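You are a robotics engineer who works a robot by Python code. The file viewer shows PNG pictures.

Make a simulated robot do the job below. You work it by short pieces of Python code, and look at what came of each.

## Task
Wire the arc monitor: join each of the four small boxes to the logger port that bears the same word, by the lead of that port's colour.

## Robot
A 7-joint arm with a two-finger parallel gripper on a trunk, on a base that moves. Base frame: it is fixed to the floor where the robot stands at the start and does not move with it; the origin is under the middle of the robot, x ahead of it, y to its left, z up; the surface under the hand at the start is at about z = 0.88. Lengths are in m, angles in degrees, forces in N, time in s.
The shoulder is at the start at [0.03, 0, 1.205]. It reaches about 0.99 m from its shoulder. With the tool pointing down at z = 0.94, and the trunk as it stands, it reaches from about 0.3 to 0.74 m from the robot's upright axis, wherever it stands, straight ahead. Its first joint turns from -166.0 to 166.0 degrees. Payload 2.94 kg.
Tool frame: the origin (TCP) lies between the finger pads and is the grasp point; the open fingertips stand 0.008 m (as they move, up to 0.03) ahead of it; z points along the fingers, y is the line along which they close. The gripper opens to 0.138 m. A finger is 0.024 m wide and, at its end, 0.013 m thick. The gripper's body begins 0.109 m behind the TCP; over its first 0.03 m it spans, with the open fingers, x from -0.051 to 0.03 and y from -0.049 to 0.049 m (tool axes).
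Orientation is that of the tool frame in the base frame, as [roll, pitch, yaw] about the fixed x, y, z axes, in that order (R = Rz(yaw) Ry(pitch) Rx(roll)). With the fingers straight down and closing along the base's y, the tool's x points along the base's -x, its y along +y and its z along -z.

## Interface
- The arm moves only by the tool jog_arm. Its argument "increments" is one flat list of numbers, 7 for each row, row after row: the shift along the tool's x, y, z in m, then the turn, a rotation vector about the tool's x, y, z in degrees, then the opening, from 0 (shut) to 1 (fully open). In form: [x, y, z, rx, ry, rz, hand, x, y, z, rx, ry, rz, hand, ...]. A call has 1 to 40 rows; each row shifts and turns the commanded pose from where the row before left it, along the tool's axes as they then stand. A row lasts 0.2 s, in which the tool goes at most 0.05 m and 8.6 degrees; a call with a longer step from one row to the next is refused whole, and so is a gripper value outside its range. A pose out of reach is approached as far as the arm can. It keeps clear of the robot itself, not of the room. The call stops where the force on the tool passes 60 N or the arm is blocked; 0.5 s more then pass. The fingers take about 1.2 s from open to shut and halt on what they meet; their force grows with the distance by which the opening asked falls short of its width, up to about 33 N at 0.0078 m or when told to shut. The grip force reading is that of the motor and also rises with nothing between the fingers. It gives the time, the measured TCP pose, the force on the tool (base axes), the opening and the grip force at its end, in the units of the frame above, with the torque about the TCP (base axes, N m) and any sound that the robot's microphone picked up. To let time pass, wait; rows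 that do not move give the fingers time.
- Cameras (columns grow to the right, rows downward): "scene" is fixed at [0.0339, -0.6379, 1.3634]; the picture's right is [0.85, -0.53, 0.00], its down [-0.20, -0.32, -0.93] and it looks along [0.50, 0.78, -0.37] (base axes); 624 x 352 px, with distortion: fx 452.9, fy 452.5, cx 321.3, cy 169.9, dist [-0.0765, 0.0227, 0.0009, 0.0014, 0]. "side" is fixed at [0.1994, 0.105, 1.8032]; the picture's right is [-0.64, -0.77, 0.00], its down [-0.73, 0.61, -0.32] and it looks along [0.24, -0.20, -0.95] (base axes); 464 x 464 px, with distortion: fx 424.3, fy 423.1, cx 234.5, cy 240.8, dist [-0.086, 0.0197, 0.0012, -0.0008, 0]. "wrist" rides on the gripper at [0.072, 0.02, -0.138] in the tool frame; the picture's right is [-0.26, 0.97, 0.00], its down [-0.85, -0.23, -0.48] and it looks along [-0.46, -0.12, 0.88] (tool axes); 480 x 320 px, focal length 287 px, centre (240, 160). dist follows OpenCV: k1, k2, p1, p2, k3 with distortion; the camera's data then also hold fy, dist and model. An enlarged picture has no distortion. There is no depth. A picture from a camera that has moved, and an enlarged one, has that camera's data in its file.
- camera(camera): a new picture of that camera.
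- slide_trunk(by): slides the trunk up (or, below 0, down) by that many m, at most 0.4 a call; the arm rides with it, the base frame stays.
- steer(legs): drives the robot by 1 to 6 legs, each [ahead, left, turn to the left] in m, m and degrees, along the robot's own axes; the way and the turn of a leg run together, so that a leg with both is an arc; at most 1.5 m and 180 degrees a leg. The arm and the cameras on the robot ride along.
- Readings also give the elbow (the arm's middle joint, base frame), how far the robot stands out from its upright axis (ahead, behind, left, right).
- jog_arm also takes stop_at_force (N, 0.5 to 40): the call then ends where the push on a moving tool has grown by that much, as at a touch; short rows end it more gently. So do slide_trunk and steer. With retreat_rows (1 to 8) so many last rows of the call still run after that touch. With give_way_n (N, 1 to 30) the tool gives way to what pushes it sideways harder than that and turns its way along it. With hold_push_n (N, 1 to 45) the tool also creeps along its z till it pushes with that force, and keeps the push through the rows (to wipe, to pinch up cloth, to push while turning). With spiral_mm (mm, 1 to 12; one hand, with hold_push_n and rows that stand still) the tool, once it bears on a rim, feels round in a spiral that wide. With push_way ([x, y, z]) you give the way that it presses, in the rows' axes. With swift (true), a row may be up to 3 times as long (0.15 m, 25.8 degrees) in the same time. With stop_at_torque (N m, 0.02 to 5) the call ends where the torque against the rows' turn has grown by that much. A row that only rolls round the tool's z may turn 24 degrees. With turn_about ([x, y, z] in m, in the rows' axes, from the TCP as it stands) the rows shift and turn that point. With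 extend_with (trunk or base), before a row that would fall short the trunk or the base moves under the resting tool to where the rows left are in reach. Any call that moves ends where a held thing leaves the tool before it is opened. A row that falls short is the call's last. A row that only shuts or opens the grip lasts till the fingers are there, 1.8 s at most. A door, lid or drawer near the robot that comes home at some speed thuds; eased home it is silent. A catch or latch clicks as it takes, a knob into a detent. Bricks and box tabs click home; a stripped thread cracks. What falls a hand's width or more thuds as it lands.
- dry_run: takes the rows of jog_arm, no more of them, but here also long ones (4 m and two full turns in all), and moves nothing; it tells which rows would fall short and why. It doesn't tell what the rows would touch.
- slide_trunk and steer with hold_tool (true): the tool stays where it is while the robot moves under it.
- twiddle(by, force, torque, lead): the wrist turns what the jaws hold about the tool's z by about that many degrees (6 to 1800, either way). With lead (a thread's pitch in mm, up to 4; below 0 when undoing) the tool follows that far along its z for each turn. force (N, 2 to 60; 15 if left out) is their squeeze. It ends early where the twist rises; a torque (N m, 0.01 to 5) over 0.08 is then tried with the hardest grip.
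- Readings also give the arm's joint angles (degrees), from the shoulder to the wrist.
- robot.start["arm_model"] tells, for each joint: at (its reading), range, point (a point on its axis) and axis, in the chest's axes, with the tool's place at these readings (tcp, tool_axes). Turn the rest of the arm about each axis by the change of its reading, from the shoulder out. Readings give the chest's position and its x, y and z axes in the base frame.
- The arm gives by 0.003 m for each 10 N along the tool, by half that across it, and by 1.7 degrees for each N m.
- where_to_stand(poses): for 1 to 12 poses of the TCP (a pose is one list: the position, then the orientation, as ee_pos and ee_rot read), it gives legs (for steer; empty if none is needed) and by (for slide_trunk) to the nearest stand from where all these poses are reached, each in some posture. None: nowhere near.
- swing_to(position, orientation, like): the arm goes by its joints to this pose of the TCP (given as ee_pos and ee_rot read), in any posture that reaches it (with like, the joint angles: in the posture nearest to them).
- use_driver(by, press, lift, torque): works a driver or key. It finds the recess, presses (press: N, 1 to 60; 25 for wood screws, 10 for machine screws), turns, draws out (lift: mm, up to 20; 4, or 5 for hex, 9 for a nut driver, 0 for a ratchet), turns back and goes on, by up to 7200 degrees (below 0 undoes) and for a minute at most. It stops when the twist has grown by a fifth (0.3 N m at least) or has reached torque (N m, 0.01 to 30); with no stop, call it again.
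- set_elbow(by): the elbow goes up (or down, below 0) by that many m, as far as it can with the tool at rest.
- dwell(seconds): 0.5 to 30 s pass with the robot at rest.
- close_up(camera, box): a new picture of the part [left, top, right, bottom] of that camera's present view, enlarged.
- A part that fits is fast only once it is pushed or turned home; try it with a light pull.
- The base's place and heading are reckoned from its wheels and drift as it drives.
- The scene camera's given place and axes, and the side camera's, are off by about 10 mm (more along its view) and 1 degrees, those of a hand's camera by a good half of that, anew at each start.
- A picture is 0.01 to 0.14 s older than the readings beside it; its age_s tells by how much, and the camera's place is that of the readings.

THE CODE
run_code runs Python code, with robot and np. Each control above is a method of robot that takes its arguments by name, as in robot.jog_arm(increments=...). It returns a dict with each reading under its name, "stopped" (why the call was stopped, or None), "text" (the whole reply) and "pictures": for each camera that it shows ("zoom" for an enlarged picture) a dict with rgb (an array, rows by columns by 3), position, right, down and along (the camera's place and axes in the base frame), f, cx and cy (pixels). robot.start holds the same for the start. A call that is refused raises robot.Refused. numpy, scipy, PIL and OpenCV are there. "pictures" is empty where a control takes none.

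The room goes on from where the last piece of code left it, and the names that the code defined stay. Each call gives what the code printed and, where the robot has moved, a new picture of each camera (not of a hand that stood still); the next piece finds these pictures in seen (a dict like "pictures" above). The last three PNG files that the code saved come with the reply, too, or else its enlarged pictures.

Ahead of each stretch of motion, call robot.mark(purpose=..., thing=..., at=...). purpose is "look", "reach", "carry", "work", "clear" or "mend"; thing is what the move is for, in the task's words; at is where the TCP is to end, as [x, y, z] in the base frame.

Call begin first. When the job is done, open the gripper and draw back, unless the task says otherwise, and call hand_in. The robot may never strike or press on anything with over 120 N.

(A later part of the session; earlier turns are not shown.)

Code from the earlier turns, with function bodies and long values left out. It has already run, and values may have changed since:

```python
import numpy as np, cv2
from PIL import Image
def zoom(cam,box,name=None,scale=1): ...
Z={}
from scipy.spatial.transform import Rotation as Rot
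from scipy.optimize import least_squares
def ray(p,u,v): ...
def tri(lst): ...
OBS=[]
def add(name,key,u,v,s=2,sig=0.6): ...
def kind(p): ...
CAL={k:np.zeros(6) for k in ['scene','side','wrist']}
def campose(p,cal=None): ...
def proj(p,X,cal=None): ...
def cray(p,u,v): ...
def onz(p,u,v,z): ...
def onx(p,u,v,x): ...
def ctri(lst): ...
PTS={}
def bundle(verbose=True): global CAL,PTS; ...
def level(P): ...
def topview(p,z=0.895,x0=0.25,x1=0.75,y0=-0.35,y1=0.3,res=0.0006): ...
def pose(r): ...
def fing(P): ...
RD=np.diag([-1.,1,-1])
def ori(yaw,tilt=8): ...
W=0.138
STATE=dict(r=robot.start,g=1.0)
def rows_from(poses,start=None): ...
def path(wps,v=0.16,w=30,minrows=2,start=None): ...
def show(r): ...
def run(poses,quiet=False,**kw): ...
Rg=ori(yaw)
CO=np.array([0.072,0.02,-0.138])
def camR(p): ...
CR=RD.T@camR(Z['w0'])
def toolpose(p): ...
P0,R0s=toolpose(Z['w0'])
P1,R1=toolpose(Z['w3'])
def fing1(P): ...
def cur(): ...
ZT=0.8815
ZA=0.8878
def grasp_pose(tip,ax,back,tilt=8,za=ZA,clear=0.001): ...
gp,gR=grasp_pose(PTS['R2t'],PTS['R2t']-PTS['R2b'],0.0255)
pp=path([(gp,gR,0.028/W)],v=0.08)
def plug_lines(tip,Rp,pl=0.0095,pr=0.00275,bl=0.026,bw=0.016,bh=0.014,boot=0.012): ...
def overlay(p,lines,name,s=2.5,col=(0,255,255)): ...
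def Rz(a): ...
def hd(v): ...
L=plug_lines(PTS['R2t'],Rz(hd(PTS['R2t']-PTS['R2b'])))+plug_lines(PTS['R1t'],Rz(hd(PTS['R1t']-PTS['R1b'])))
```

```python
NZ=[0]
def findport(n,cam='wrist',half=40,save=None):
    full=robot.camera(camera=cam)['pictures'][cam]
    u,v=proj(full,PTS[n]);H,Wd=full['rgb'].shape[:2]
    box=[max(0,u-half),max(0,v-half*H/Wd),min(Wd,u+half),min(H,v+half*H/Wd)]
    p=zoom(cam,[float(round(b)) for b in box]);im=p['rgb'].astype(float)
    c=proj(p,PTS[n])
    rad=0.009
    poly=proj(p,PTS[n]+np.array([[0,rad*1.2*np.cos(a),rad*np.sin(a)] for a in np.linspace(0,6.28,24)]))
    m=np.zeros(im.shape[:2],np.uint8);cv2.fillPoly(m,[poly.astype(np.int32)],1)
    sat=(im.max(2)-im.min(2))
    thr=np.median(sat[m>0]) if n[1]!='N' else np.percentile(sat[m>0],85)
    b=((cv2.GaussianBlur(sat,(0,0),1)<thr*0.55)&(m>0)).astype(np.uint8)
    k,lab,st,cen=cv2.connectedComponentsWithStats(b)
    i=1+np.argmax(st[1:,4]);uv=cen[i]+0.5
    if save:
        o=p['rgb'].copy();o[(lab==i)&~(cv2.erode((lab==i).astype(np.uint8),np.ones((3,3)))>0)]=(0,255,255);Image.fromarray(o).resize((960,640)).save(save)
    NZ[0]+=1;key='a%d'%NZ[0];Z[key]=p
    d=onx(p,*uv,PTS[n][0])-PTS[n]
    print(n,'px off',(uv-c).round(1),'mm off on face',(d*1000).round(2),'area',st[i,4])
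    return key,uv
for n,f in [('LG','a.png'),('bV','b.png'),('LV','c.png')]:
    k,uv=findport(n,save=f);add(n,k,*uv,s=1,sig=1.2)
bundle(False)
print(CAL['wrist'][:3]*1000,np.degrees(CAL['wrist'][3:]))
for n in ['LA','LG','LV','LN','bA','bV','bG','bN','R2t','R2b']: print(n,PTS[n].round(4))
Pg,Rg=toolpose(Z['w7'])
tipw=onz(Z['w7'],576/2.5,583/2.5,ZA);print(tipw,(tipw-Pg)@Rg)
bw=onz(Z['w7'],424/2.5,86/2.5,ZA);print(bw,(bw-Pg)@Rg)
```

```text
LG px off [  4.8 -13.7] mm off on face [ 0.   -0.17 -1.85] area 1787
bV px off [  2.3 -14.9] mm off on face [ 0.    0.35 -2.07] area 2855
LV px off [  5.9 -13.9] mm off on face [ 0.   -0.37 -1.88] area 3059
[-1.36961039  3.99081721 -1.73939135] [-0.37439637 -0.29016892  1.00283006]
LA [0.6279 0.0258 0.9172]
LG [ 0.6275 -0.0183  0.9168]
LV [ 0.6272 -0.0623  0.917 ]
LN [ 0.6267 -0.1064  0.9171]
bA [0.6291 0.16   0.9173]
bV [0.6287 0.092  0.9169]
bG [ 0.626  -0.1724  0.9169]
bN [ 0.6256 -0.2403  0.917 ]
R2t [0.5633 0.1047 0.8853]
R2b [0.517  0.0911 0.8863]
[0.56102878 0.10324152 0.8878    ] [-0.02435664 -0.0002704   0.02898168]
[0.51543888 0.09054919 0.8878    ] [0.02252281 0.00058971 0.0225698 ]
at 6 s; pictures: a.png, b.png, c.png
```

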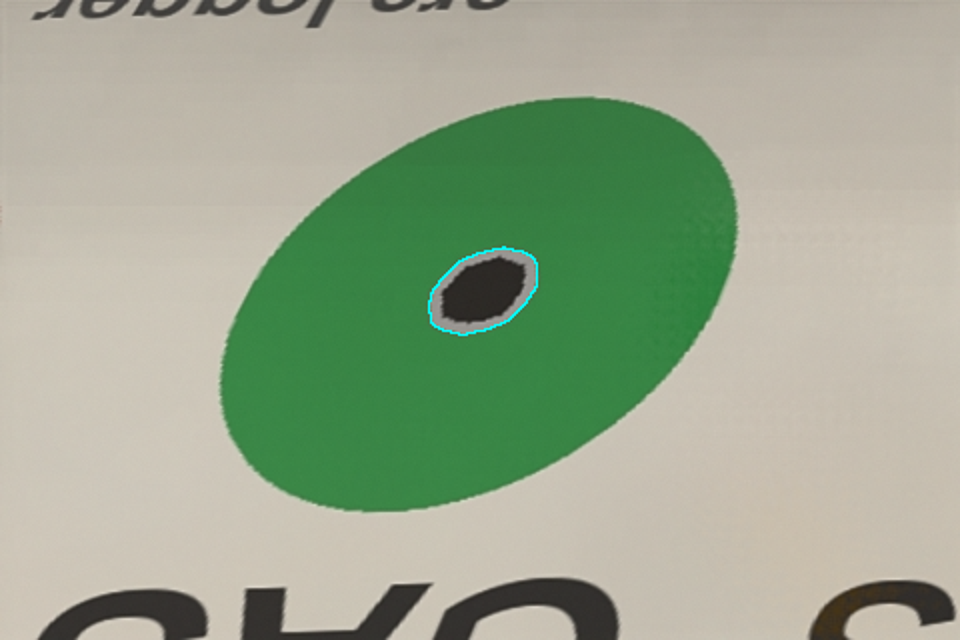

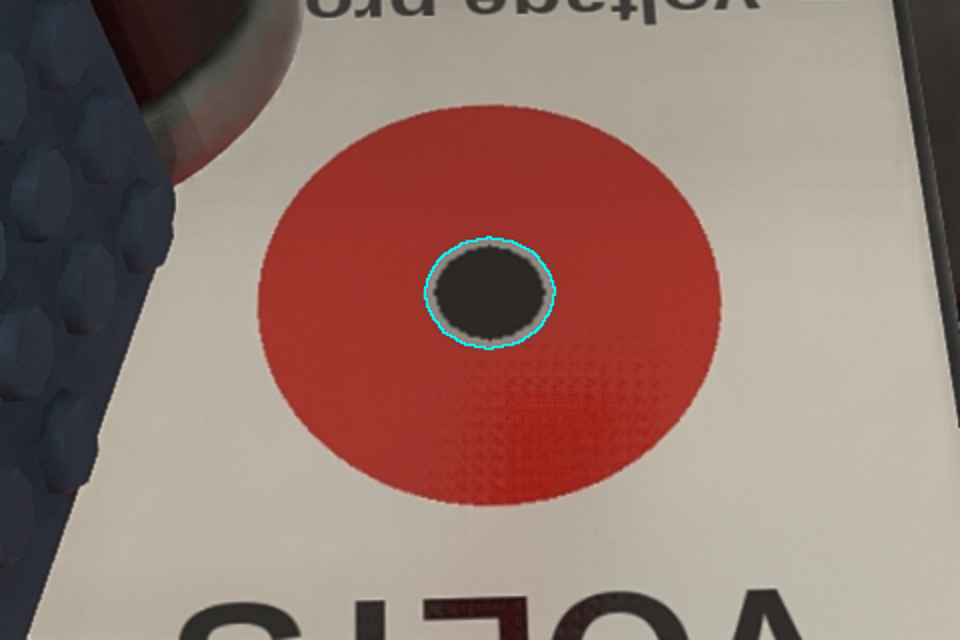

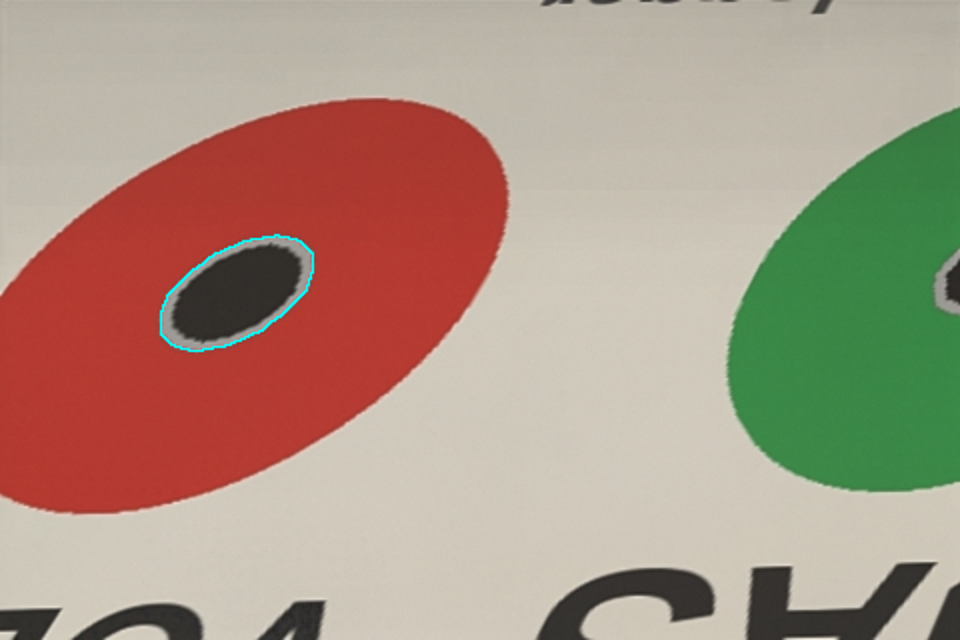

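```python
DEL={}   # per-viewpoint correction of the hand pose
def vkey(p): return tuple(np.round(p['position'],4))
def campose(p,cal=None):
    cal=cal or CAL;k=kind(p);c=cal[k]
    R=p.get('_R')
    if R is None: R=p['_R']=camR(p)
    t=p['position']
    if k=='wrist':
        d=cal.get(vkey(p),DEL.get(vkey(p)))
        if d is not None: t=t+d[:3];R=Rot.from_rotvec(d[3:]).as_matrix()@R
    return t+R@c[:3], R@Rot.from_rotvec(c[3:]).as_matrix()
def toolpose(p,cal=None,raw=False):
    t=p['position'];R=camR(p)
    d=None if raw else (cal or {}).get(vkey(p),DEL.get(vkey(p)))
    if d is not None: t=t+d[:3];R=Rot.from_rotvec(d[3:]).as_matrix()@R
    R=R@CR.T;return t-R@CO,R
def cur(): return toolpose(robot.camera(camera='wrist')['pictures']['wrist'],raw=True)
def ortho(p,c,half,res=0.0001):
    a=(np.arange(int(2*half/res)+1)*res-half)
    G=np.stack([np.full((len(a),len(a)),c[0]),c[1]-a[None,:]+0*a[:,None],c[2]-a[:,None]+0*a[None,:]],-1)
    uv=proj(p,G).astype(np.float32)-0.5
    return cv2.remap(p['rgb'],uv[...,0],uv[...,1],cv2.INTER_LINEAR).astype(np.float32),a
def detect(p,n,search=0.0035):
    c=PTS[n];res=0.0001
    if n[0]=='s': ht=0.003
    else: ht=0.0095 if n[1]=='N' else 0.006
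    im,a=ortho(p,c,ht+search)
    b=np.arange(int(2*ht/res)+1)*res-ht;Y,Zz=np.meshgrid(b,b);rr=np.hypot(Y,Zz)
    if n[0]=='s': ch=im.mean(2);T=(rr>0.0019)*1.0
    else:
        ch=im.max(2)-im.min(2)
        T=((np.abs(Y)>0.0068)|(np.abs(Zz)>0.0045))*1.0 if n[1]=='N' else (rr>(0.0026 if n[1]=='G' else 0.0036))*1.0
    T=cv2.GaussianBlur(T.astype(np.float32),(0,0),2)
    S=cv2.matchTemplate(cv2.GaussianBlur(ch,(0,0),1.5),T,cv2.TM_CCOEFF_NORMED)
    i,j=np.unravel_index(np.argmax(S),S.shape);sc=S[i,j]
    if min(i,j)<2 or i>S.shape[0]-3 or j>S.shape[1]-3: return None,0
    w=np.clip(S-(sc-0.03),0,None);ii,jj=np.indices(S.shape);i=(w*ii).sum()/w.sum();j=(w*jj).sum()/w.sum()
    X=np.array([c[0],c[1]-(a[0]+j*res-b[0]),c[2]-(a[0]+i*res-b[0])])
    return X,sc
FEAT=[n for n in PTS if n[0] in 'sLb']
USED=set()
def survey(verbose=True):
    full=robot.camera(camera='wrist')['pictures']['wrist'];out=[]
    for n in FEAT:
        if n in USED: continue
        u,v=proj(full,PTS[n])
        if not(6<u<474 and 6<v<314): continue
        l=int(np.clip(u-45,0,390));t=int(np.clip(v-30,0,260))
        p=zoom('wrist',[l,t,l+90,t+60]);X,sc=detect(p,n)
        if sc>(0.8 if n[0]=='s' else 0.85):
            NZ[0]+=1;key='a%d'%NZ[0];Z[key]=p;uv=proj(p,X);out.append((n,key,uv[0],uv[1],1.0))
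            if verbose: print(n,round(float(sc),2),((X-PTS[n])*1000).round(1)[1:],end='; ')
    if verbose: print()
    return full,out
TOOLOBS=[('w0',['kLp','kLm','kUp','kUm']),('w3',['k1Lp','k1Lm','k1Up','k1Um'])]
def bundle(verbose=True):
    global CAL,PTS
    names=[n for n in sorted(set(o[0] for o in OBS)) if len(set(vkey(Z[o[1]]) for o in OBS if o[0]==n))>1]
    X0=[PTS[n] if n in PTS else ctri([(Z[k],u,v) for m,k,u,v,s in OBS if m==n])[0] for n in names]
    idx={n:i for i,n in enumerate(names)};obs=[o for o in OBS if o[0] in idx]
    views={}
    for o in obs:
        p=Z[o[1]];views.setdefault(vkey(p),[p,[]])[1].append((idx[o[0]],(o[2]-p['cx'])/p['f'],(o[3]-p['cy'])/p['f'],o[4]/p['f']))
    for k in views: views[k][1]=np.array(views[k][1])
    wv=[k for k in views if kind(views[k][0])=='wrist'];n0=18+6*len(wv)
    pri=np.r_[[.006,.006,.01],[np.radians(.6)]*3,[.006,.006,.01],[np.radians(.6)]*3,[.0035,.0035,.005],[np.radians(.45)]*3,np.tile([.0006]*3+[np.radians(.15)]*3,len(wv))]
    def f(x,split=False):
        cal=dict(scene=x[:6],side=x[6:12],wrist=x[12:18]);cal.update({k:x[18+6*i:24+6*i] for i,k in enumerate(wv)})
        P=x[n0:].reshape(-1,3);r=[x[:n0]/pri];rr={}
        for k,(p,A) in views.items():
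            t,R=campose(p,cal);q=(P[A[:,0].astype(int)]-t)@R
            e=(q[:,:2]/q[:,2:]-A[:,1:3])/A[:,3:];rr[k]=e;r.append(e.ravel())
        D={n:P[i] for n,i in idx.items()}
        r.append(level(D))
        r.append(np.array([(D[n][0]-D['LG'][0])/0.0004 for n in ['LA','LV','LN','sL_bl','sL_br','sL_tl','sL_tr']]))
        xs=[]
        for key,ns in TOOLOBS:
            Pt,Rt=toolpose(Z[key],cal);T=[(D[n]-Pt)@Rt for n in ns]
            for A,B in (T[:2],T[2:]): r.append(np.array([A[0]-B[0],A[1]+B[1],A[2]-B[2]])/.0003);xs.append(A[0])
        r.append((np.array(xs)-np.mean(xs))/.0003)
        Pt,Rt=toolpose(Z['w0'],cal);m=((D['tp1']+D['tp2'])/2-Pt)@Rt
        r.append((m-[0,0.069,0.008])/[.0007,.001,.001])
        return rr if split else np.concatenate(r)
    s=least_squares(f,np.r_[CAL['scene'],CAL['side'],CAL['wrist'],np.ravel([DEL.get(k,np.zeros(6)) for k in wv]),np.ravel(X0)],loss='soft_l1',f_scale=2,x_scale='jac',max_nfev=40)
    x=s.x;CAL=dict(scene=x[:6],side=x[6:12],wrist=x[12:18]);PTS={n:x[n0+3*i:n0+3+3*i] for n,i in idx.items()}
    for i,k in enumerate(wv): DEL[k]=x[18+6*i:24+6*i]
    if verbose:
        for k in CAL: print(k,(CAL[k][:3]*1000).round(1),np.degrees(CAL[k][3:]).round(2))
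        rr=f(x,True)
        for k in views: print([float(a) for a in k],len(rr[k]),'rms',round(float(np.sqrt((rr[k]**2).mean())),2),*(((DEL[k][:3]*1000).round(1),np.degrees(DEL[k][3:]).round(2)) if k in DEL else ()))
OBS[:]=[o for o in OBS if not o[1].startswith('a')]
full,o=survey();OBS+=o
bundle()
for n in ['LA','LG','LV','LN','bA','bV','bG','bN','R2t','R2b','R1t','R1b','Y1b','Y2b','B1t','B1b','G1t','G1b','sL_bl']: print(n,PTS[n].round(4))
```

```text
LG 0.91 [-0.2 -1. ]; LV 0.94 [-0.4 -1.2]; bV 0.94 [ 0.2 -1.2]; sV_bl 0.95 [ 0.4 -1.7]; sV_tr 0.95 [ 0.1 -1.3]; 
scene [ 0.6 -2.1 -6.4] [-0.81  0.12  0.38]
side [4.2 0.9 4.7] [ 0.13 -0.43  0.29]
wrist [-1.7  3.9 -2. ] [-0.2  -0.27  0.57]
[0.0339, -0.6379, 1.3634] 55 rms 0.33
[0.1994, 0.105, 1.8032] 42 rms 0.34
[0.3333, -0.1301, 1.4108] 36 rms 0.31 [-0.   0.  -0.1] [-0.01 -0.2   0.06]
[0.4293, 0.0834, 1.0988] 22 rms 0.25 [ 0.1  0.1 -0.1] [0.05 0.28 0.01]
[0.4421, 0.0888, 1.0402] 5 rms 0.21 [-0.1 -0.1  0.2] [ 0.03  0.01 -0.05]
LA [0.626  0.0264 0.917 ]
LG [ 0.626  -0.0176  0.917 ]
LV [ 0.6259 -0.0615  0.9171]
LN [ 0.626  -0.1055  0.9169]
bA [0.6258 0.16   0.9172]
bV [0.6259 0.0922 0.917 ]
bG [ 0.6257 -0.1714  0.917 ]
bN [ 0.6259 -0.2393  0.9172]
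R2t [0.5608 0.1044 0.8852]
R2b [0.5146 0.0905 0.8864]
R1t [0.5452 0.154  0.8856]
R1b [0.4988 0.1395 0.8886]
Y1b [0.5363 0.0316 0.8858]
Y2b [ 0.5337 -0.0202  0.8861]
B1t [ 0.5043 -0.048   0.8868]
B1b [ 0.464  -0.0721  0.8868]
G1t [ 0.5793 -0.1816  0.886 ]
G1b [ 0.533  -0.1593  0.886 ]
sL_bl [0.6261 0.0463 0.885 ]
at 6 s; pictures: 053_zoom.png, 054_zoom.png, 055_zoom.png
```

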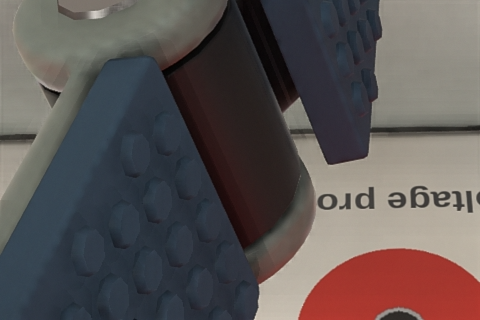

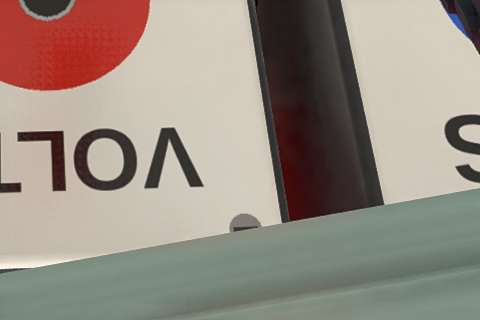

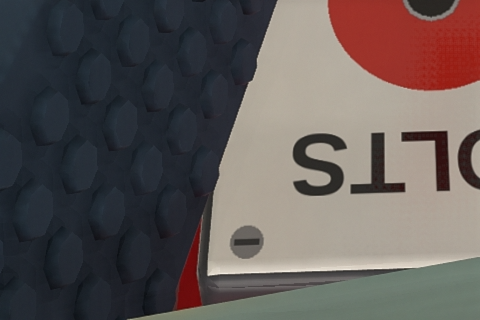

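```python
ZA=0.8862;ZT=0.880
Pg,Rg=toolpose(Z['w7'])
tipw=onz(Z['w7'],576/2.5,583/2.5,ZA);TIP=(tipw-Pg)@Rg;print(TIP)
bw=onz(Z['w7'],424/2.5,86/2.5,ZA+0.0005);print((bw-Pg)@Rg,hd(tipw-bw)-hd(-Rg[:,0]))
RI=ori(0,8)
def at_port(n,gap,tip=None,R=None):
    R=RI if R is None else R
    return PTS[n]-np.array([gap,0,0])-R@(TIP if tip is None else tip)
pre=at_port('LV',0.007);print(pre)
robot.mark(purpose='carry',thing='red lead, first plug, to the logger VOLTS port',at=pre.tolist())
pp=path([([0.530,0.088,0.945],ori(14),0),([0.528,0.02,0.972],ori(4),0),([0.548,-0.052,0.962],RI,0),(pre,RI,0)],v=0.12)
print(robot.dry_run(increments=rows_from(pp))['text'])
r=run(pp)
full,o=survey();OBS+=o;bundle()
Z['w8']=zoom('wrist',[190,105,310,185],'a.png',2.5)
Z['s6']=zoom('scene',[330,190,450,270],'b.png',2)
```

```text
[-0.02441646 -0.00046076  0.03075286]
[0.02299581 0.00013635 0.023763  ] -0.7015477070689844
[ 0.59044418 -0.0610252   0.94414747]
every row is in reach
t: 8.6
ee_pos: [0.591, -0.0605, 0.9439]
ee_rot: [-179.9, 8.3, -180.0]
contact_force: [0.2, 1.0, -0.9]
torque: [0.01, -0.02, -0.03]
gripper_width: 0.0151
finger_force: 33.2
joint angles: [8.5, 41.8, 2.6, 96.0, -1.5, 34.0, -5.4]
elbow: [0.2938, -0.0364, 1.4509]
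joints allow a turn about the tool's z of: [220.0, -210.0]
trunk travel left (down, up): [-0.425, 0.029]
robot x, y, heading: [0.0016, -0.0006, 0.3]
stands out: [0.625, 0.283, 0.283, 0.283]
chest position: [0.0011, 0.0008, 1.2051]
chest axes: [[1.0, 0.0, 0.0], [0.0, 1.0, 0.0], [0.0, 0.0, 1.0]]
LA 0.93 [ 0.1 -0.2]; LG 0.91 [ 0.2 -0.2]; bG 0.91 [ 0.4 -0. ]; bN 0.88 [-0.1 -0.5]; sG_bl 0.94 [ 0.2 -0.3]; sG_br 0.94 [-0.1 -0.3]; sG_tl 0.96 [ 0.3 -0.1]; sG_tr 0.96 [ 0.5 -0.2]; sL_bl 0.95 [-0.  0.]; sL_br 0.95 [ 0.2 -0.2]; sN_bl 0.94 [ 0.1 -0.3]; sN_br 0.95 [-0.4 -0.6]; sN_tl 0.96 [ 0.5 -0.1]; sV_br 0.95 [-0.1 -0.2]; 
scene [ 0.7 -2.1 -6.4] [-0.81  0.11  0.38]
side [4.2 0.8 4.7] [ 0.13 -0.44  0.29]
wrist [-1.8  3.9 -2. ] [-0.22 -0.23  0.56]
[0.0339, -0.6379, 1.3634] 55 rms 0.34
[0.1994, 0.105, 1.8032] 42 rms 0.35
[0.3333, -0.1301, 1.4108] 36 rms 0.31 [ 0.   0.  -0.1] [-0.02 -0.18  0.04]
[0.4293, 0.0834, 1.0988] 22 rms 0.26 [ 0.2  0.2 -0.1] [0.05 0.3  0.01]
[0.4421, 0.0888, 1.0402] 5 rms 0.21 [-0.1  0.   0.1] [ 0.03  0.02 -0.04]
[0.5006, -0.0407, 1.0704] 14 rms 0.14 [-0.1 -0.2  0.1] [ 0.02 -0.03  0.02]
at 9 s; pictures: scene, wrist, side, a.png, b.png
```

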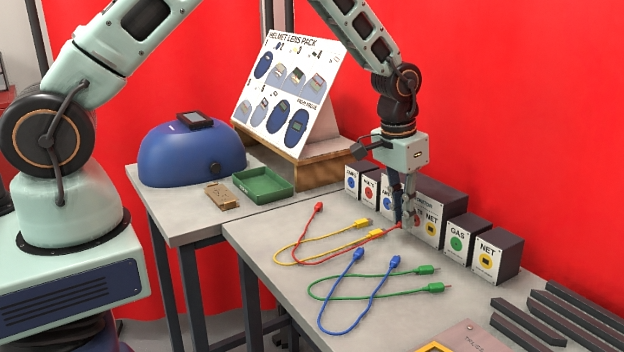

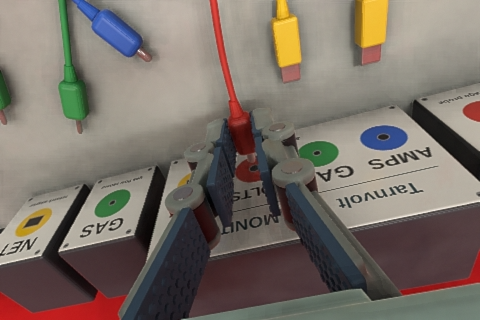

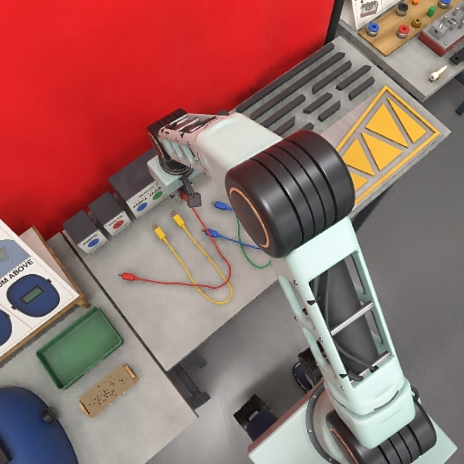

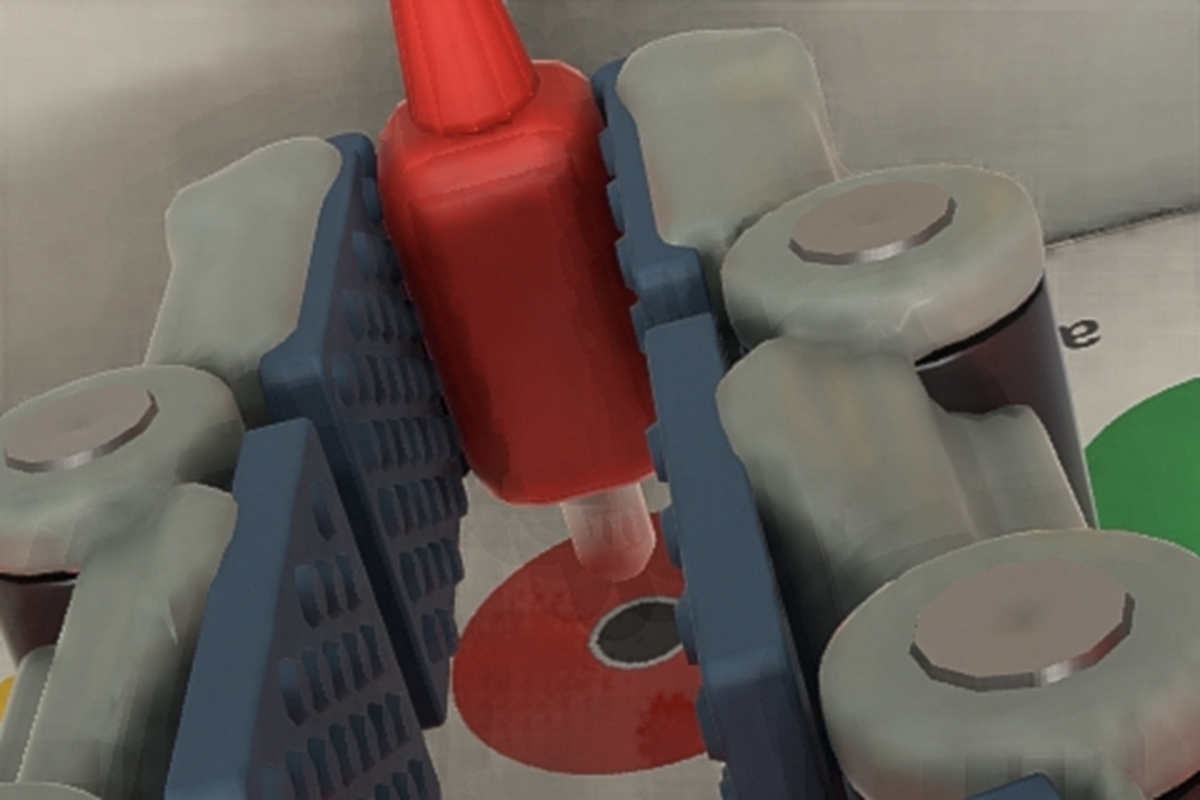

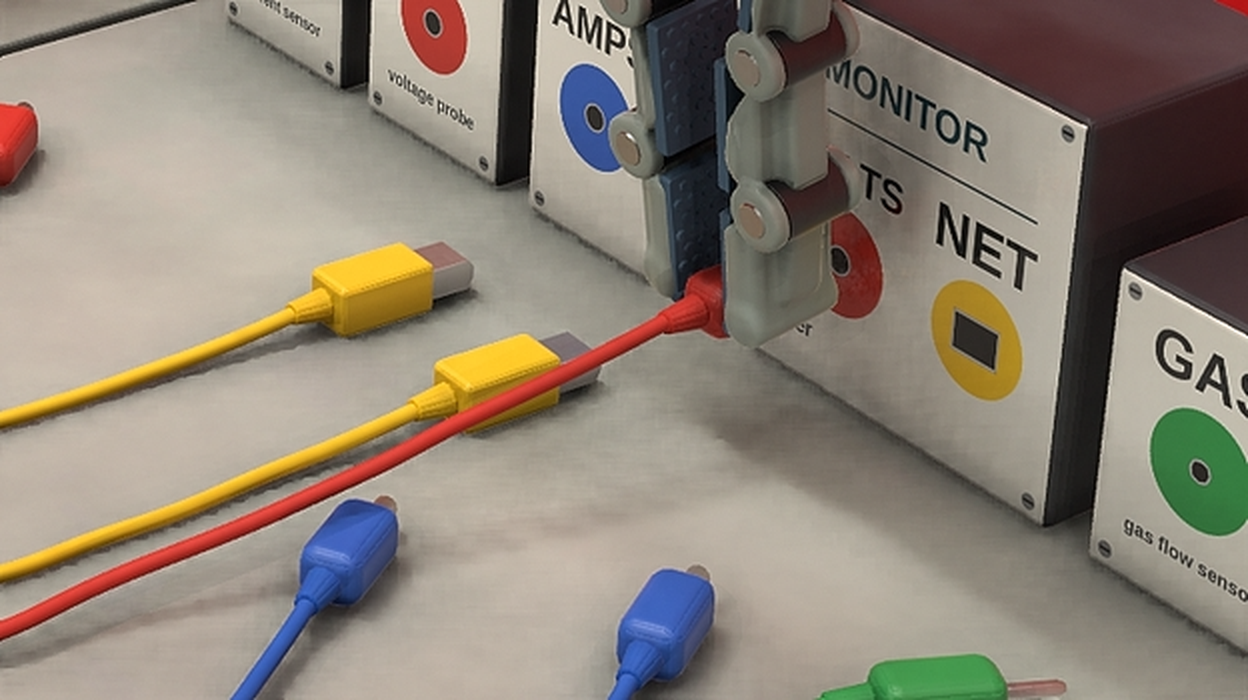

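```python
def tipstate(p,n,tip=None):
    P,R=toolpose(p);t=P+R@(TIP if tip is None else tip)
    return t,R,PTS[n]-t
t,R,e=tipstate(Z['w8'],'LV');print('port - tip (mm)',(e*1000).round(2),Rot.from_matrix(R@RI.T).as_rotvec(degrees=True).round(2))
circ=lambda c,r:[c+np.array([0,r*np.cos(a),r*np.sin(a)]) for a in np.linspace(0,2*np.pi,25)]
overlay(Z['w8'],plug_lines(t,R@RI.T,bw=0.015,bh=0.013)+[circ(PTS['LV'],0.0031),[t,t+np.array([e[0],0,0])]],'a.png')
p=zoom('side',[90,130,330,370]);Image.fromarray(topview(p,z=0.886)).save('b.png')
```

```text
port - tip (mm) [ 5.74  0.4  -0.69] [-0.14 -0.35 -0.01]
at 9 s; pictures: a.png, b.png
```

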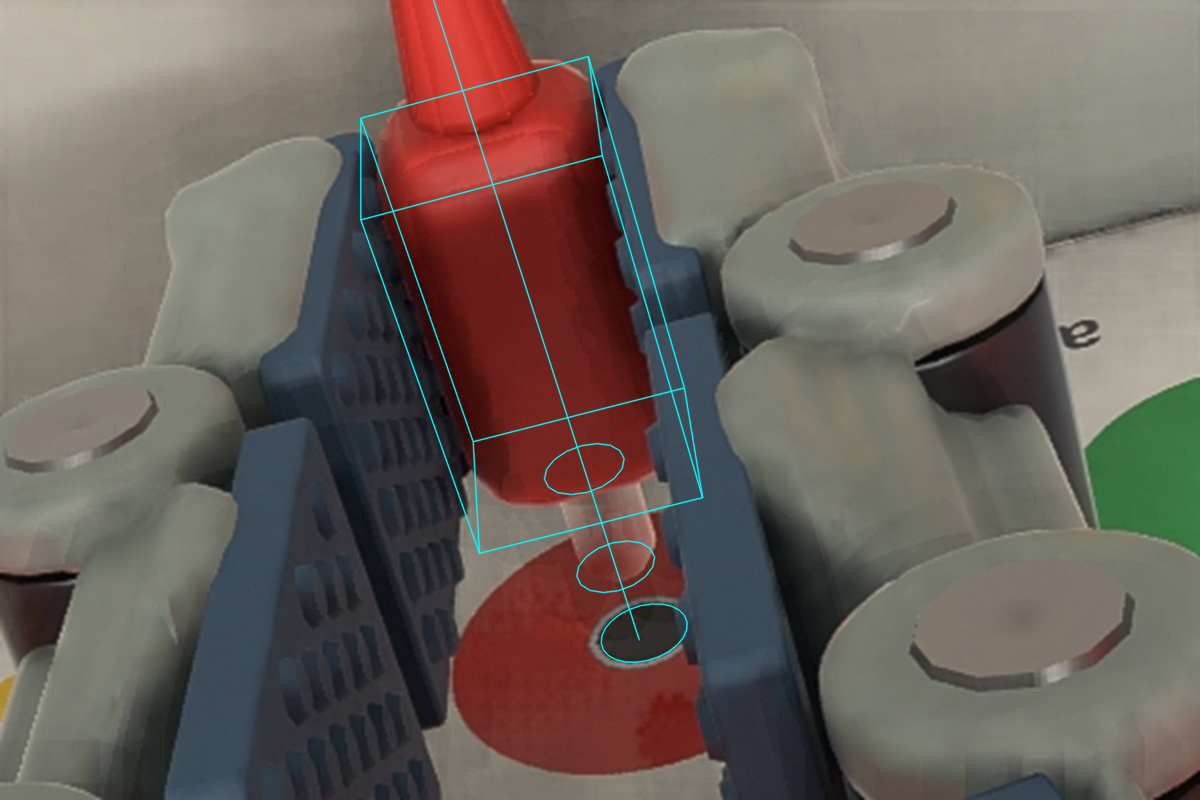

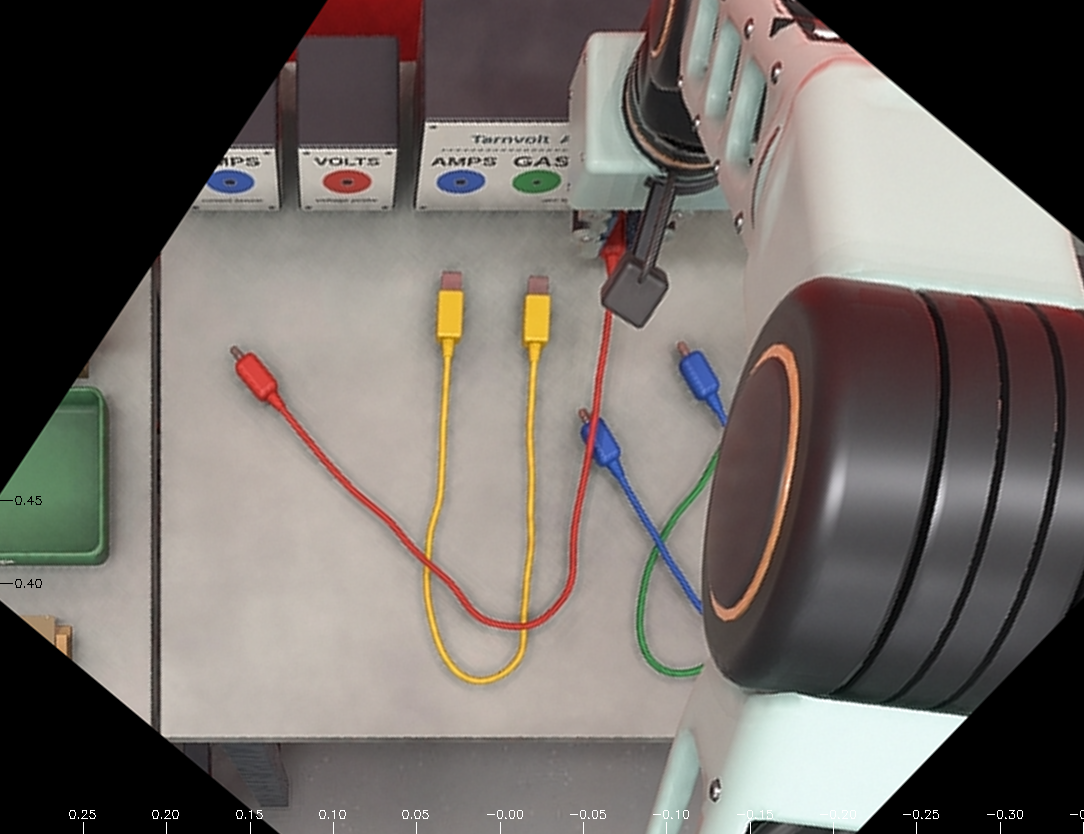

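```python
def relrows(steps,g,R=None):
    R=cur()[1] if R is None else R
    out=[]
    for s in steps: out+=[float(x) for x in R.T@np.array(s,float)]+[0.,0.,0.,float(g)]
    return out
def rel(steps,g=0.0,**kw):
    r=robot.jog_arm(increments=relrows(steps,g),**kw);STATE['r']=r;STATE['g']=g
    print('\n'.join(l for l in r['text'].split('\n') if not l.startswith(('joint','elbow','trunk','robot x','stands','chest'))))
    return r
robot.mark(purpose='work',thing='push the red plug into the logger VOLTS port',at=at_port('LV',-0.0095).tolist())
steps=[[0.002,e[1]/2,e[2]/2]]*2+[[0.0015,0,0]]*5+[[0.001,0,0]]*7
r=rel(steps,stop_at_force=10)
Z['w9']=zoom('wrist',[190,105,310,185],'a.png',2.5)
t,R,e=tipstate(Z['w9'],'LV');print('port - tip (mm)',(e*1000).round(2))
Z['s7']=zoom('scene',[380,195,460,250],'b.png',2)
```

```text
t: 11.6
ee_pos: [0.603, -0.0585, 0.9458]
ee_rot: [-179.9, 7.5, 180.0]
contact_force: [-9.8, -2.6, 1.6]
torque: [-0.07, 0.27, -0.06]
gripper_width: 0.0151
finger_force: 33.1
port - tip (mm) [-6.08  1.34 -0.42]
at 12 s; pictures: scene, wrist, side, a.png, b.png
```

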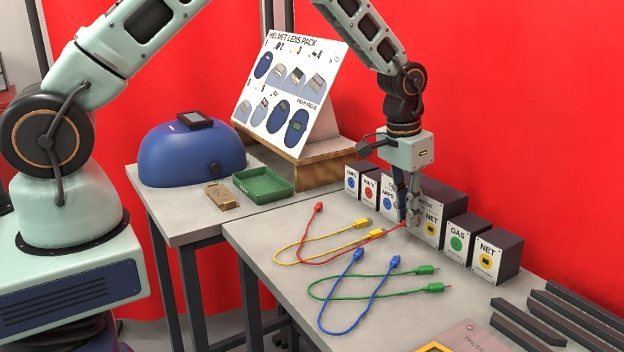

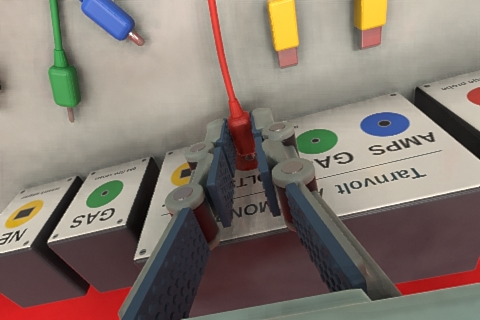

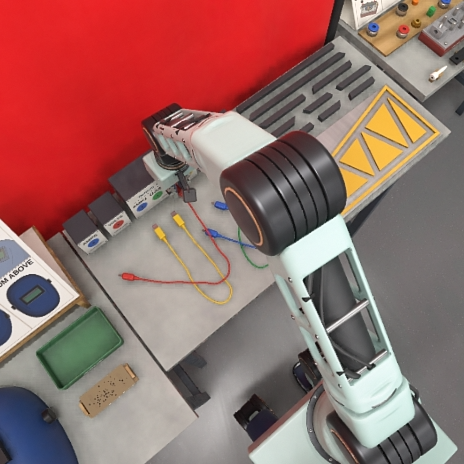

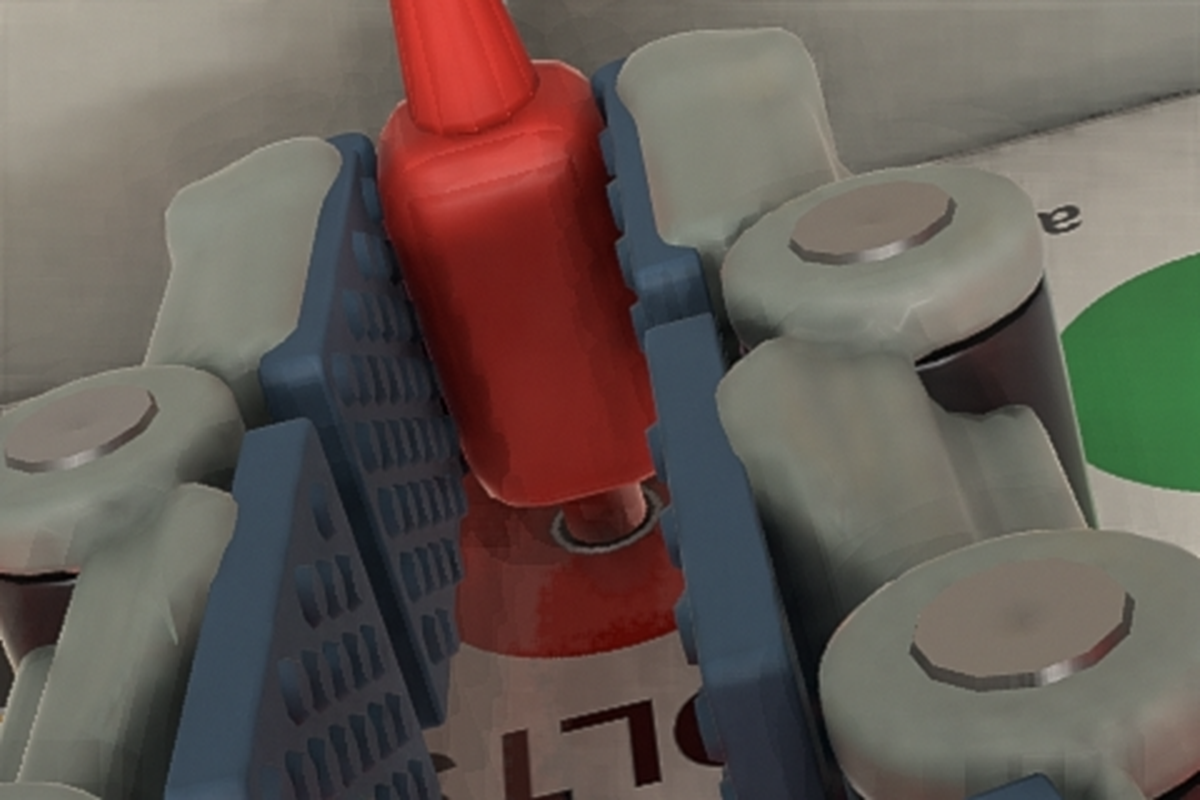

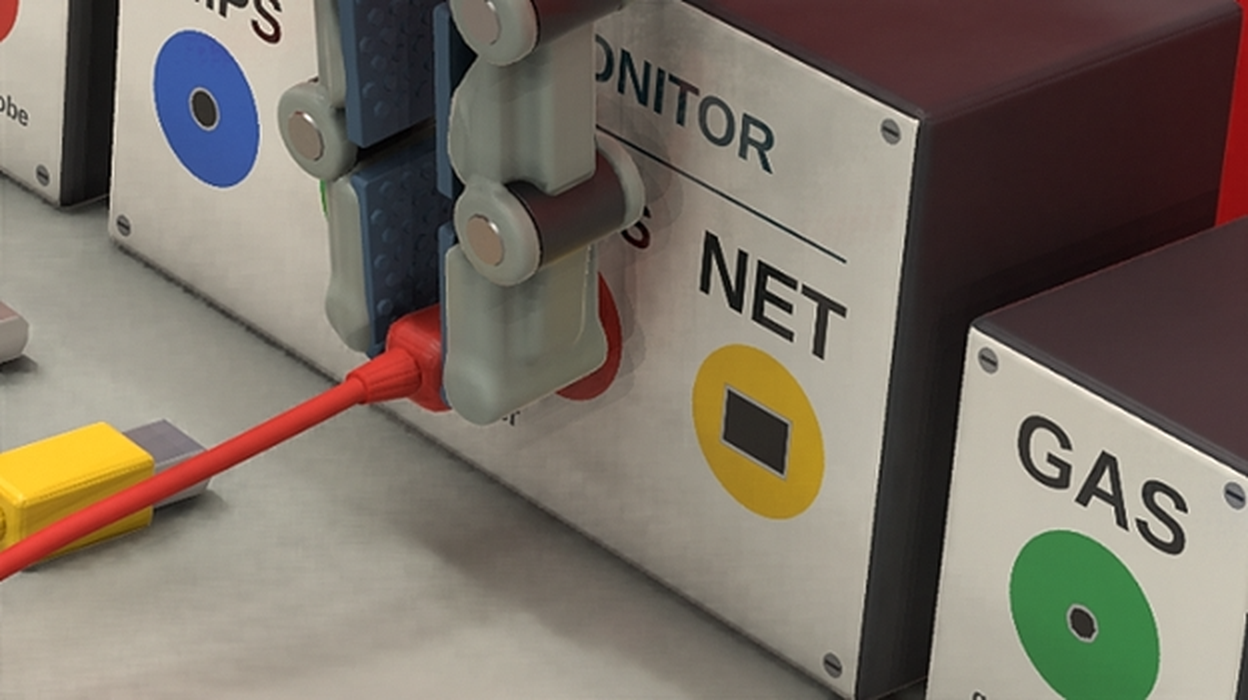

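```python
print(r['stopped']);print(r['text'])
USED.add('LV')
full,o=survey()
def scene_check(names=None):
    full=robot.camera(camera='scene')['pictures']['scene']
    for n in names or FEAT:
        if n in USED: continue
        u,v=proj(full,PTS[n]);p=zoom('scene',[int(u-52),int(v-29),int(u+52),int(v+29)]);X,sc=detect(p,n)
        if sc>0.75: print(n,round(float(sc),2),((X-PTS[n])*1000).round(1)[1:],end='; ')
    print()
scene_check()
Image.fromarray(Z['s7']['rgb']).save('a.png')
```

```text
None
t: 11.6
ee_pos: [0.603, -0.0585, 0.9458]
ee_rot: [-179.9, 7.5, 180.0]
contact_force: [-9.8, -2.6, 1.6]
torque: [-0.07, 0.27, -0.06]
gripper_width: 0.0151
finger_force: 33.1
joint angles: [8.0, 43.8, 2.4, 92.1, -1.7, 36.7, -5.0]
elbow: [0.3013, -0.0394, 1.4405]
joints allow a turn about the tool's z of: [220.0, -210.0]
trunk travel left (down, up): [-0.425, 0.029]
robot x, y, heading: [0.0015, -0.0006, 0.3]
stands out: [0.638, 0.283, 0.283, 0.283]
chest position: [-0.0008, -0.0007, 1.2043]
chest axes: [[1.0, 0.0, 0.0011], [0.0, 1.0, 0.0001], [-0.0011, -0.0001, 1.0]]
LA 0.94 [-1.6  2.1]; LG 0.92 [-1.1  2. ]; bG 0.92 [0.2 1.5]; bN 0.89 [0.6 1.1]; sG_bl 0.94 [0.  1.7]; sG_br 0.94 [0.3 1.5]; sG_tl 0.96 [-0.   1.3]; sG_tr 0.96 [0.3 1.2]; sL_bl 0.95 [-1.7  2.6]; sL_br 0.95 [-0.1  1.8]; sL_tr 0.96 [0.  1.4]; sN_bl 0.94 [0.5 1.5]; sN_br 0.95 [0.7 1.2]; sN_tl 0.96 [0.5 1.1]; sV_br 0.95 [-2.   2.6]; 
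LA 0.94 [ 0.  -0.2]; LN 0.91 [ 0.  -0.1]; bA 0.93 [ 0.1 -0.4]; bG 0.92 [ 0.  -0.2]; bN 0.91 [-0.2 -0.1]; bV 0.95 [ 0.  -0.2]; sA_bl 0.94 [ 0.1 -0.2]; sA_br 0.94 [-0.2 -0.2]; sA_tl 0.95 [-0.1 -0.3]; sA_tr 0.95 [-0.2 -0.4]; sG_bl 0.92 [ 0.  -0.1]; sG_br 0.93 [ 0.  -0.1]; sG_tl 0.96 [ 0.1 -0.3]; sG_tr 0.95 [-0.1 -0.2]; sL_bl 0.94 [-0.1 -0.1]; sL_br 0.93 [-0.2 -0.1]; sL_tl 0.95 [-0.1 -0.1]; sL_tr 0.96 [-0.  -0.1]; sN_bl 0.93 [-0.2 -0.2]; sN_br 0.94 [-0.  -0.1]; sN_tl 0.96 [ 0.  -0.2]; sN_tr 0.96 [-0.  -0.1]; sV_bl 0.93 [-0.3 -0. ]; sV_br 0.94 [ 0.1 -0.3]; sV_tl 0.95 [-0.1 -0.3]; sV_tr 0.95 [-0.  -0.3];
at 12 s; pictures: a.png
```

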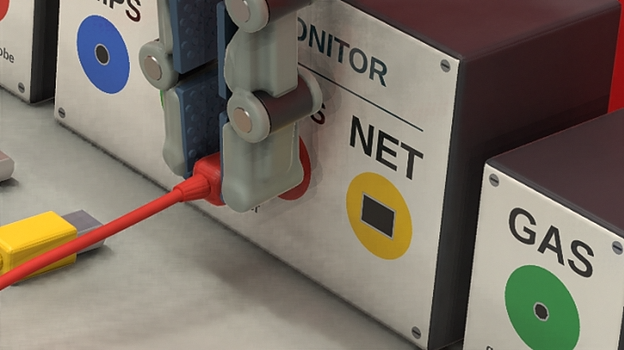

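```python
def localise(full,o,sp=0.001,sr=0.2):
    k=vkey(full)
    def f(x):
        cal=dict(CAL);cal[k]=x
        return np.r_[x[:3]/sp,x[3:]/np.radians(sr),np.ravel([(proj(Z[key],PTS[n],cal)-[u,v])/s for n,key,u,v,s in o])]
    s=least_squares(f,np.zeros(6),loss='soft_l1',x_scale=[.001]*3+[.003]*3);DEL[k]=s.x
    print('localised with',len(o),'pts; shift',(s.x[:3]*1000).round(1),np.degrees(s.x[3:]).round(2),'rms',round(float(np.sqrt(np.mean(s.fun[6:]**2))),2) if o else None)
def where(n,name='a.png',box=[190,105,310,185]):
    full,o=survey(False);localise(full,o)
    p=zoom('wrist',box,name,2.5)
    t,R,e=tipstate(p,n);print('port - tip (mm)',(e*1000).round(2),'turn',Rot.from_matrix(R@RI.T).as_rotvec(degrees=True).round(2))
    return p,t,R,e
p,t,R,e=where('LV')
r=rel([[0.001,-0.0001,0]]*12,stop_at_force=12);print(r['stopped'])
p,t,R,e=where('LV')
Z['s7']=zoom('scene',[380,195,460,250],'b.png',2)
```

```text
localised with 15 pts; shift [-1.4  1.  -0.6] [-0.1  -0.1   0.08] rms 0.4
port - tip (mm) [-5.02  0.49 -0.08] turn [-0.21  0.24 -0.18]
t: 14.7
ee_pos: [0.6084, -0.0609, 0.944]
ee_rot: [179.8, 7.0, 179.9]
contact_force: [-4.2, -0.4, 2.6]
torque: [-0.08, 0.02, 0.01]
gripper_width: 0.0151
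finger_force: 33.2
heard: snap
stopped in row 12: the force on the tool changed by as much as was asked; the commanded pose now lies on the row's line, as far along as the tool got
stopped in row 12: the force on the tool changed by as much as was asked; the commanded pose now lies on the row's line, as far along as the tool got
localised with 15 pts; shift [-0.1 -0.7 -0.8] [-0.04 -0.13  0.  ] rms 0.4
port - tip (mm) [-1.009e+01  5.100e-01 -1.000e-02] turn [ 0.11  0.76 -0.17]
at 15 s; pictures: scene, wrist, side, a.png, b.png
```

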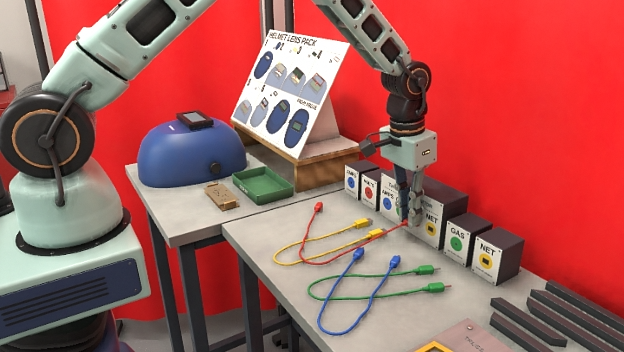

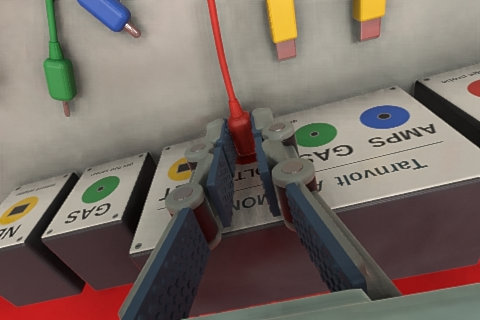

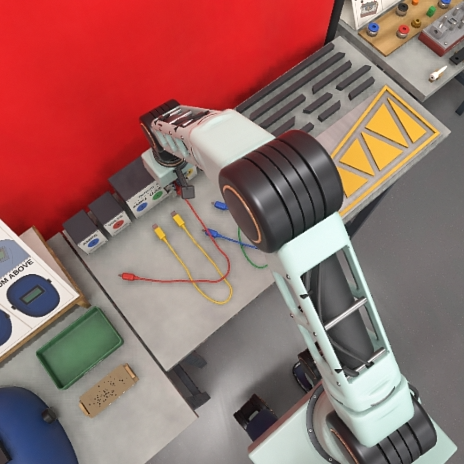

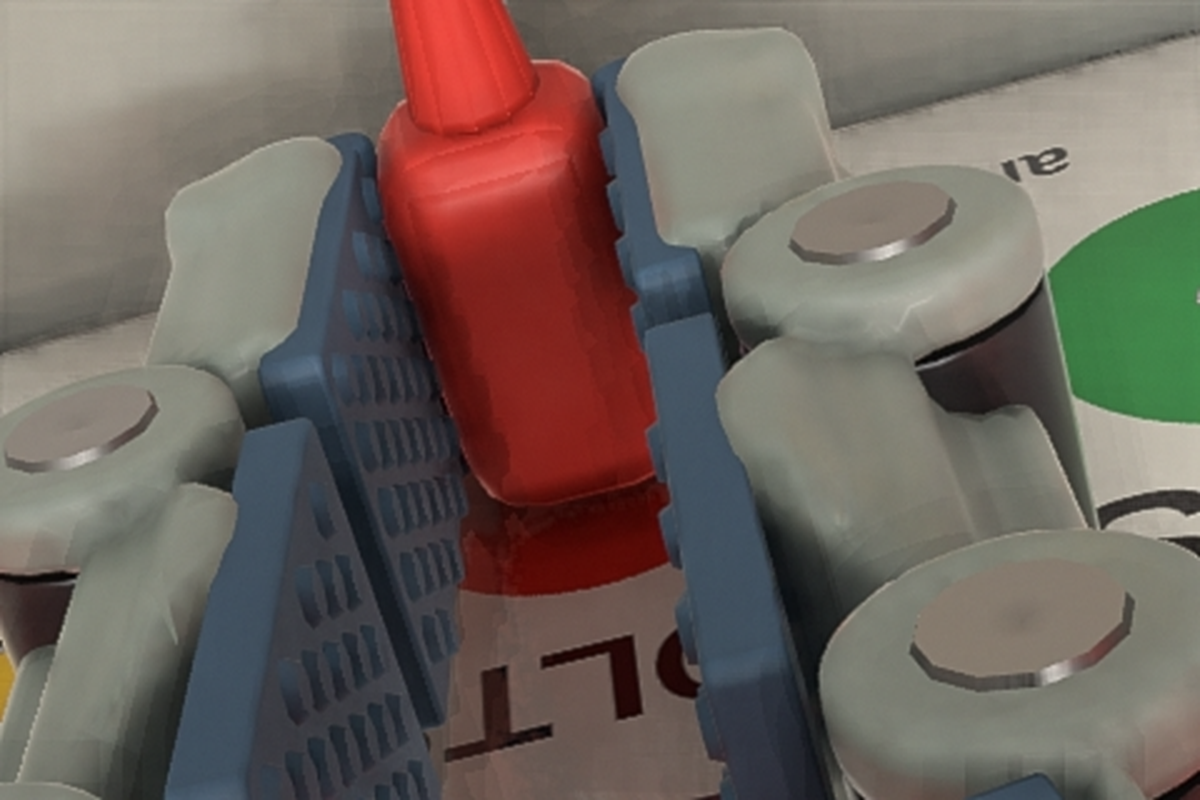

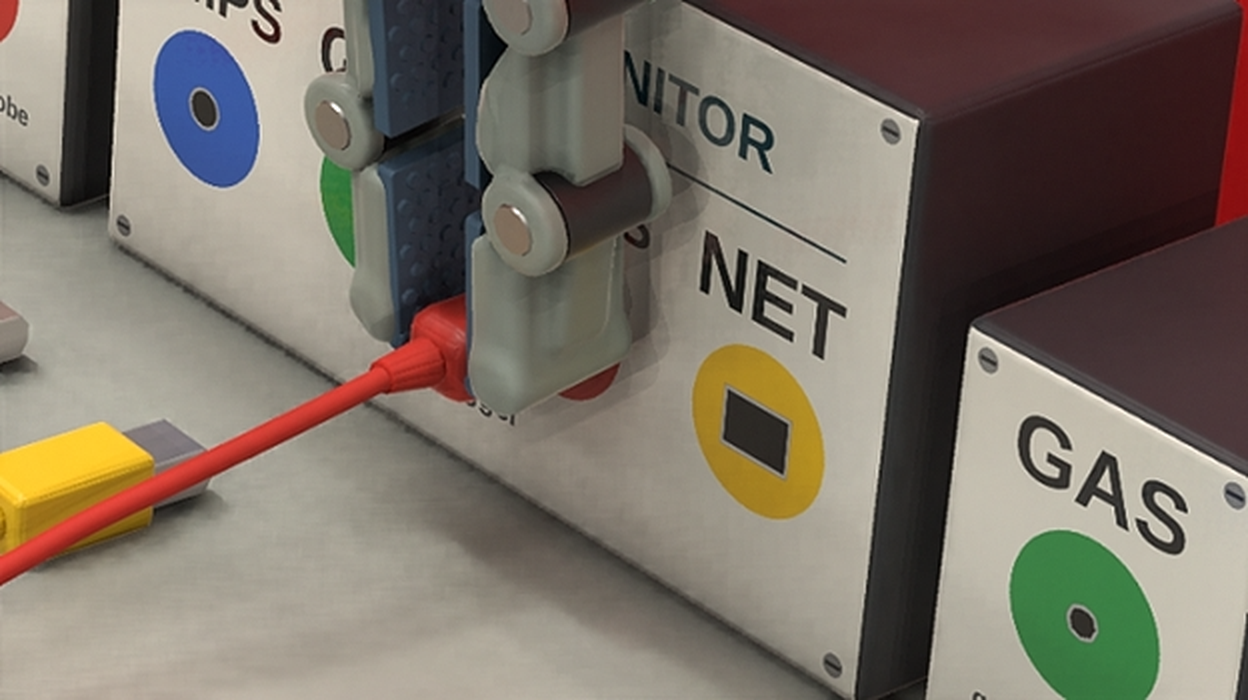

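```python
robot.mark(purpose='work',thing='light pull on the red plug in the logger',at=(cur()[0]-[0.001,0,0]).tolist())
r=rel([[-0.0012,0,-0.0002]]*3+[[0,0,0]]*2);print(r['stopped'])
p,t,R,e=where('LV')
```

```text
t: 15.7
ee_pos: [0.6079, -0.0608, 0.9436]
ee_rot: [-180.0, 8.3, 179.7]
contact_force: [0.9, -1.4, -0.1]
mean force: [0.76, -1.76, -0.89]
torque: [-0.08, 0.05, 0.0]
gripper_width: 0.0151
finger_force: 33.1
None
localised with 15 pts; shift [-0.5 -1.4 -0.2] [-0.06 -0.07 -0.02] rms 0.38
port - tip (mm) [-10.1    0.51  -0.13] turn [-0.1  -0.38 -0.22]
at 16 s; pictures: scene, wrist, side, a.png
```

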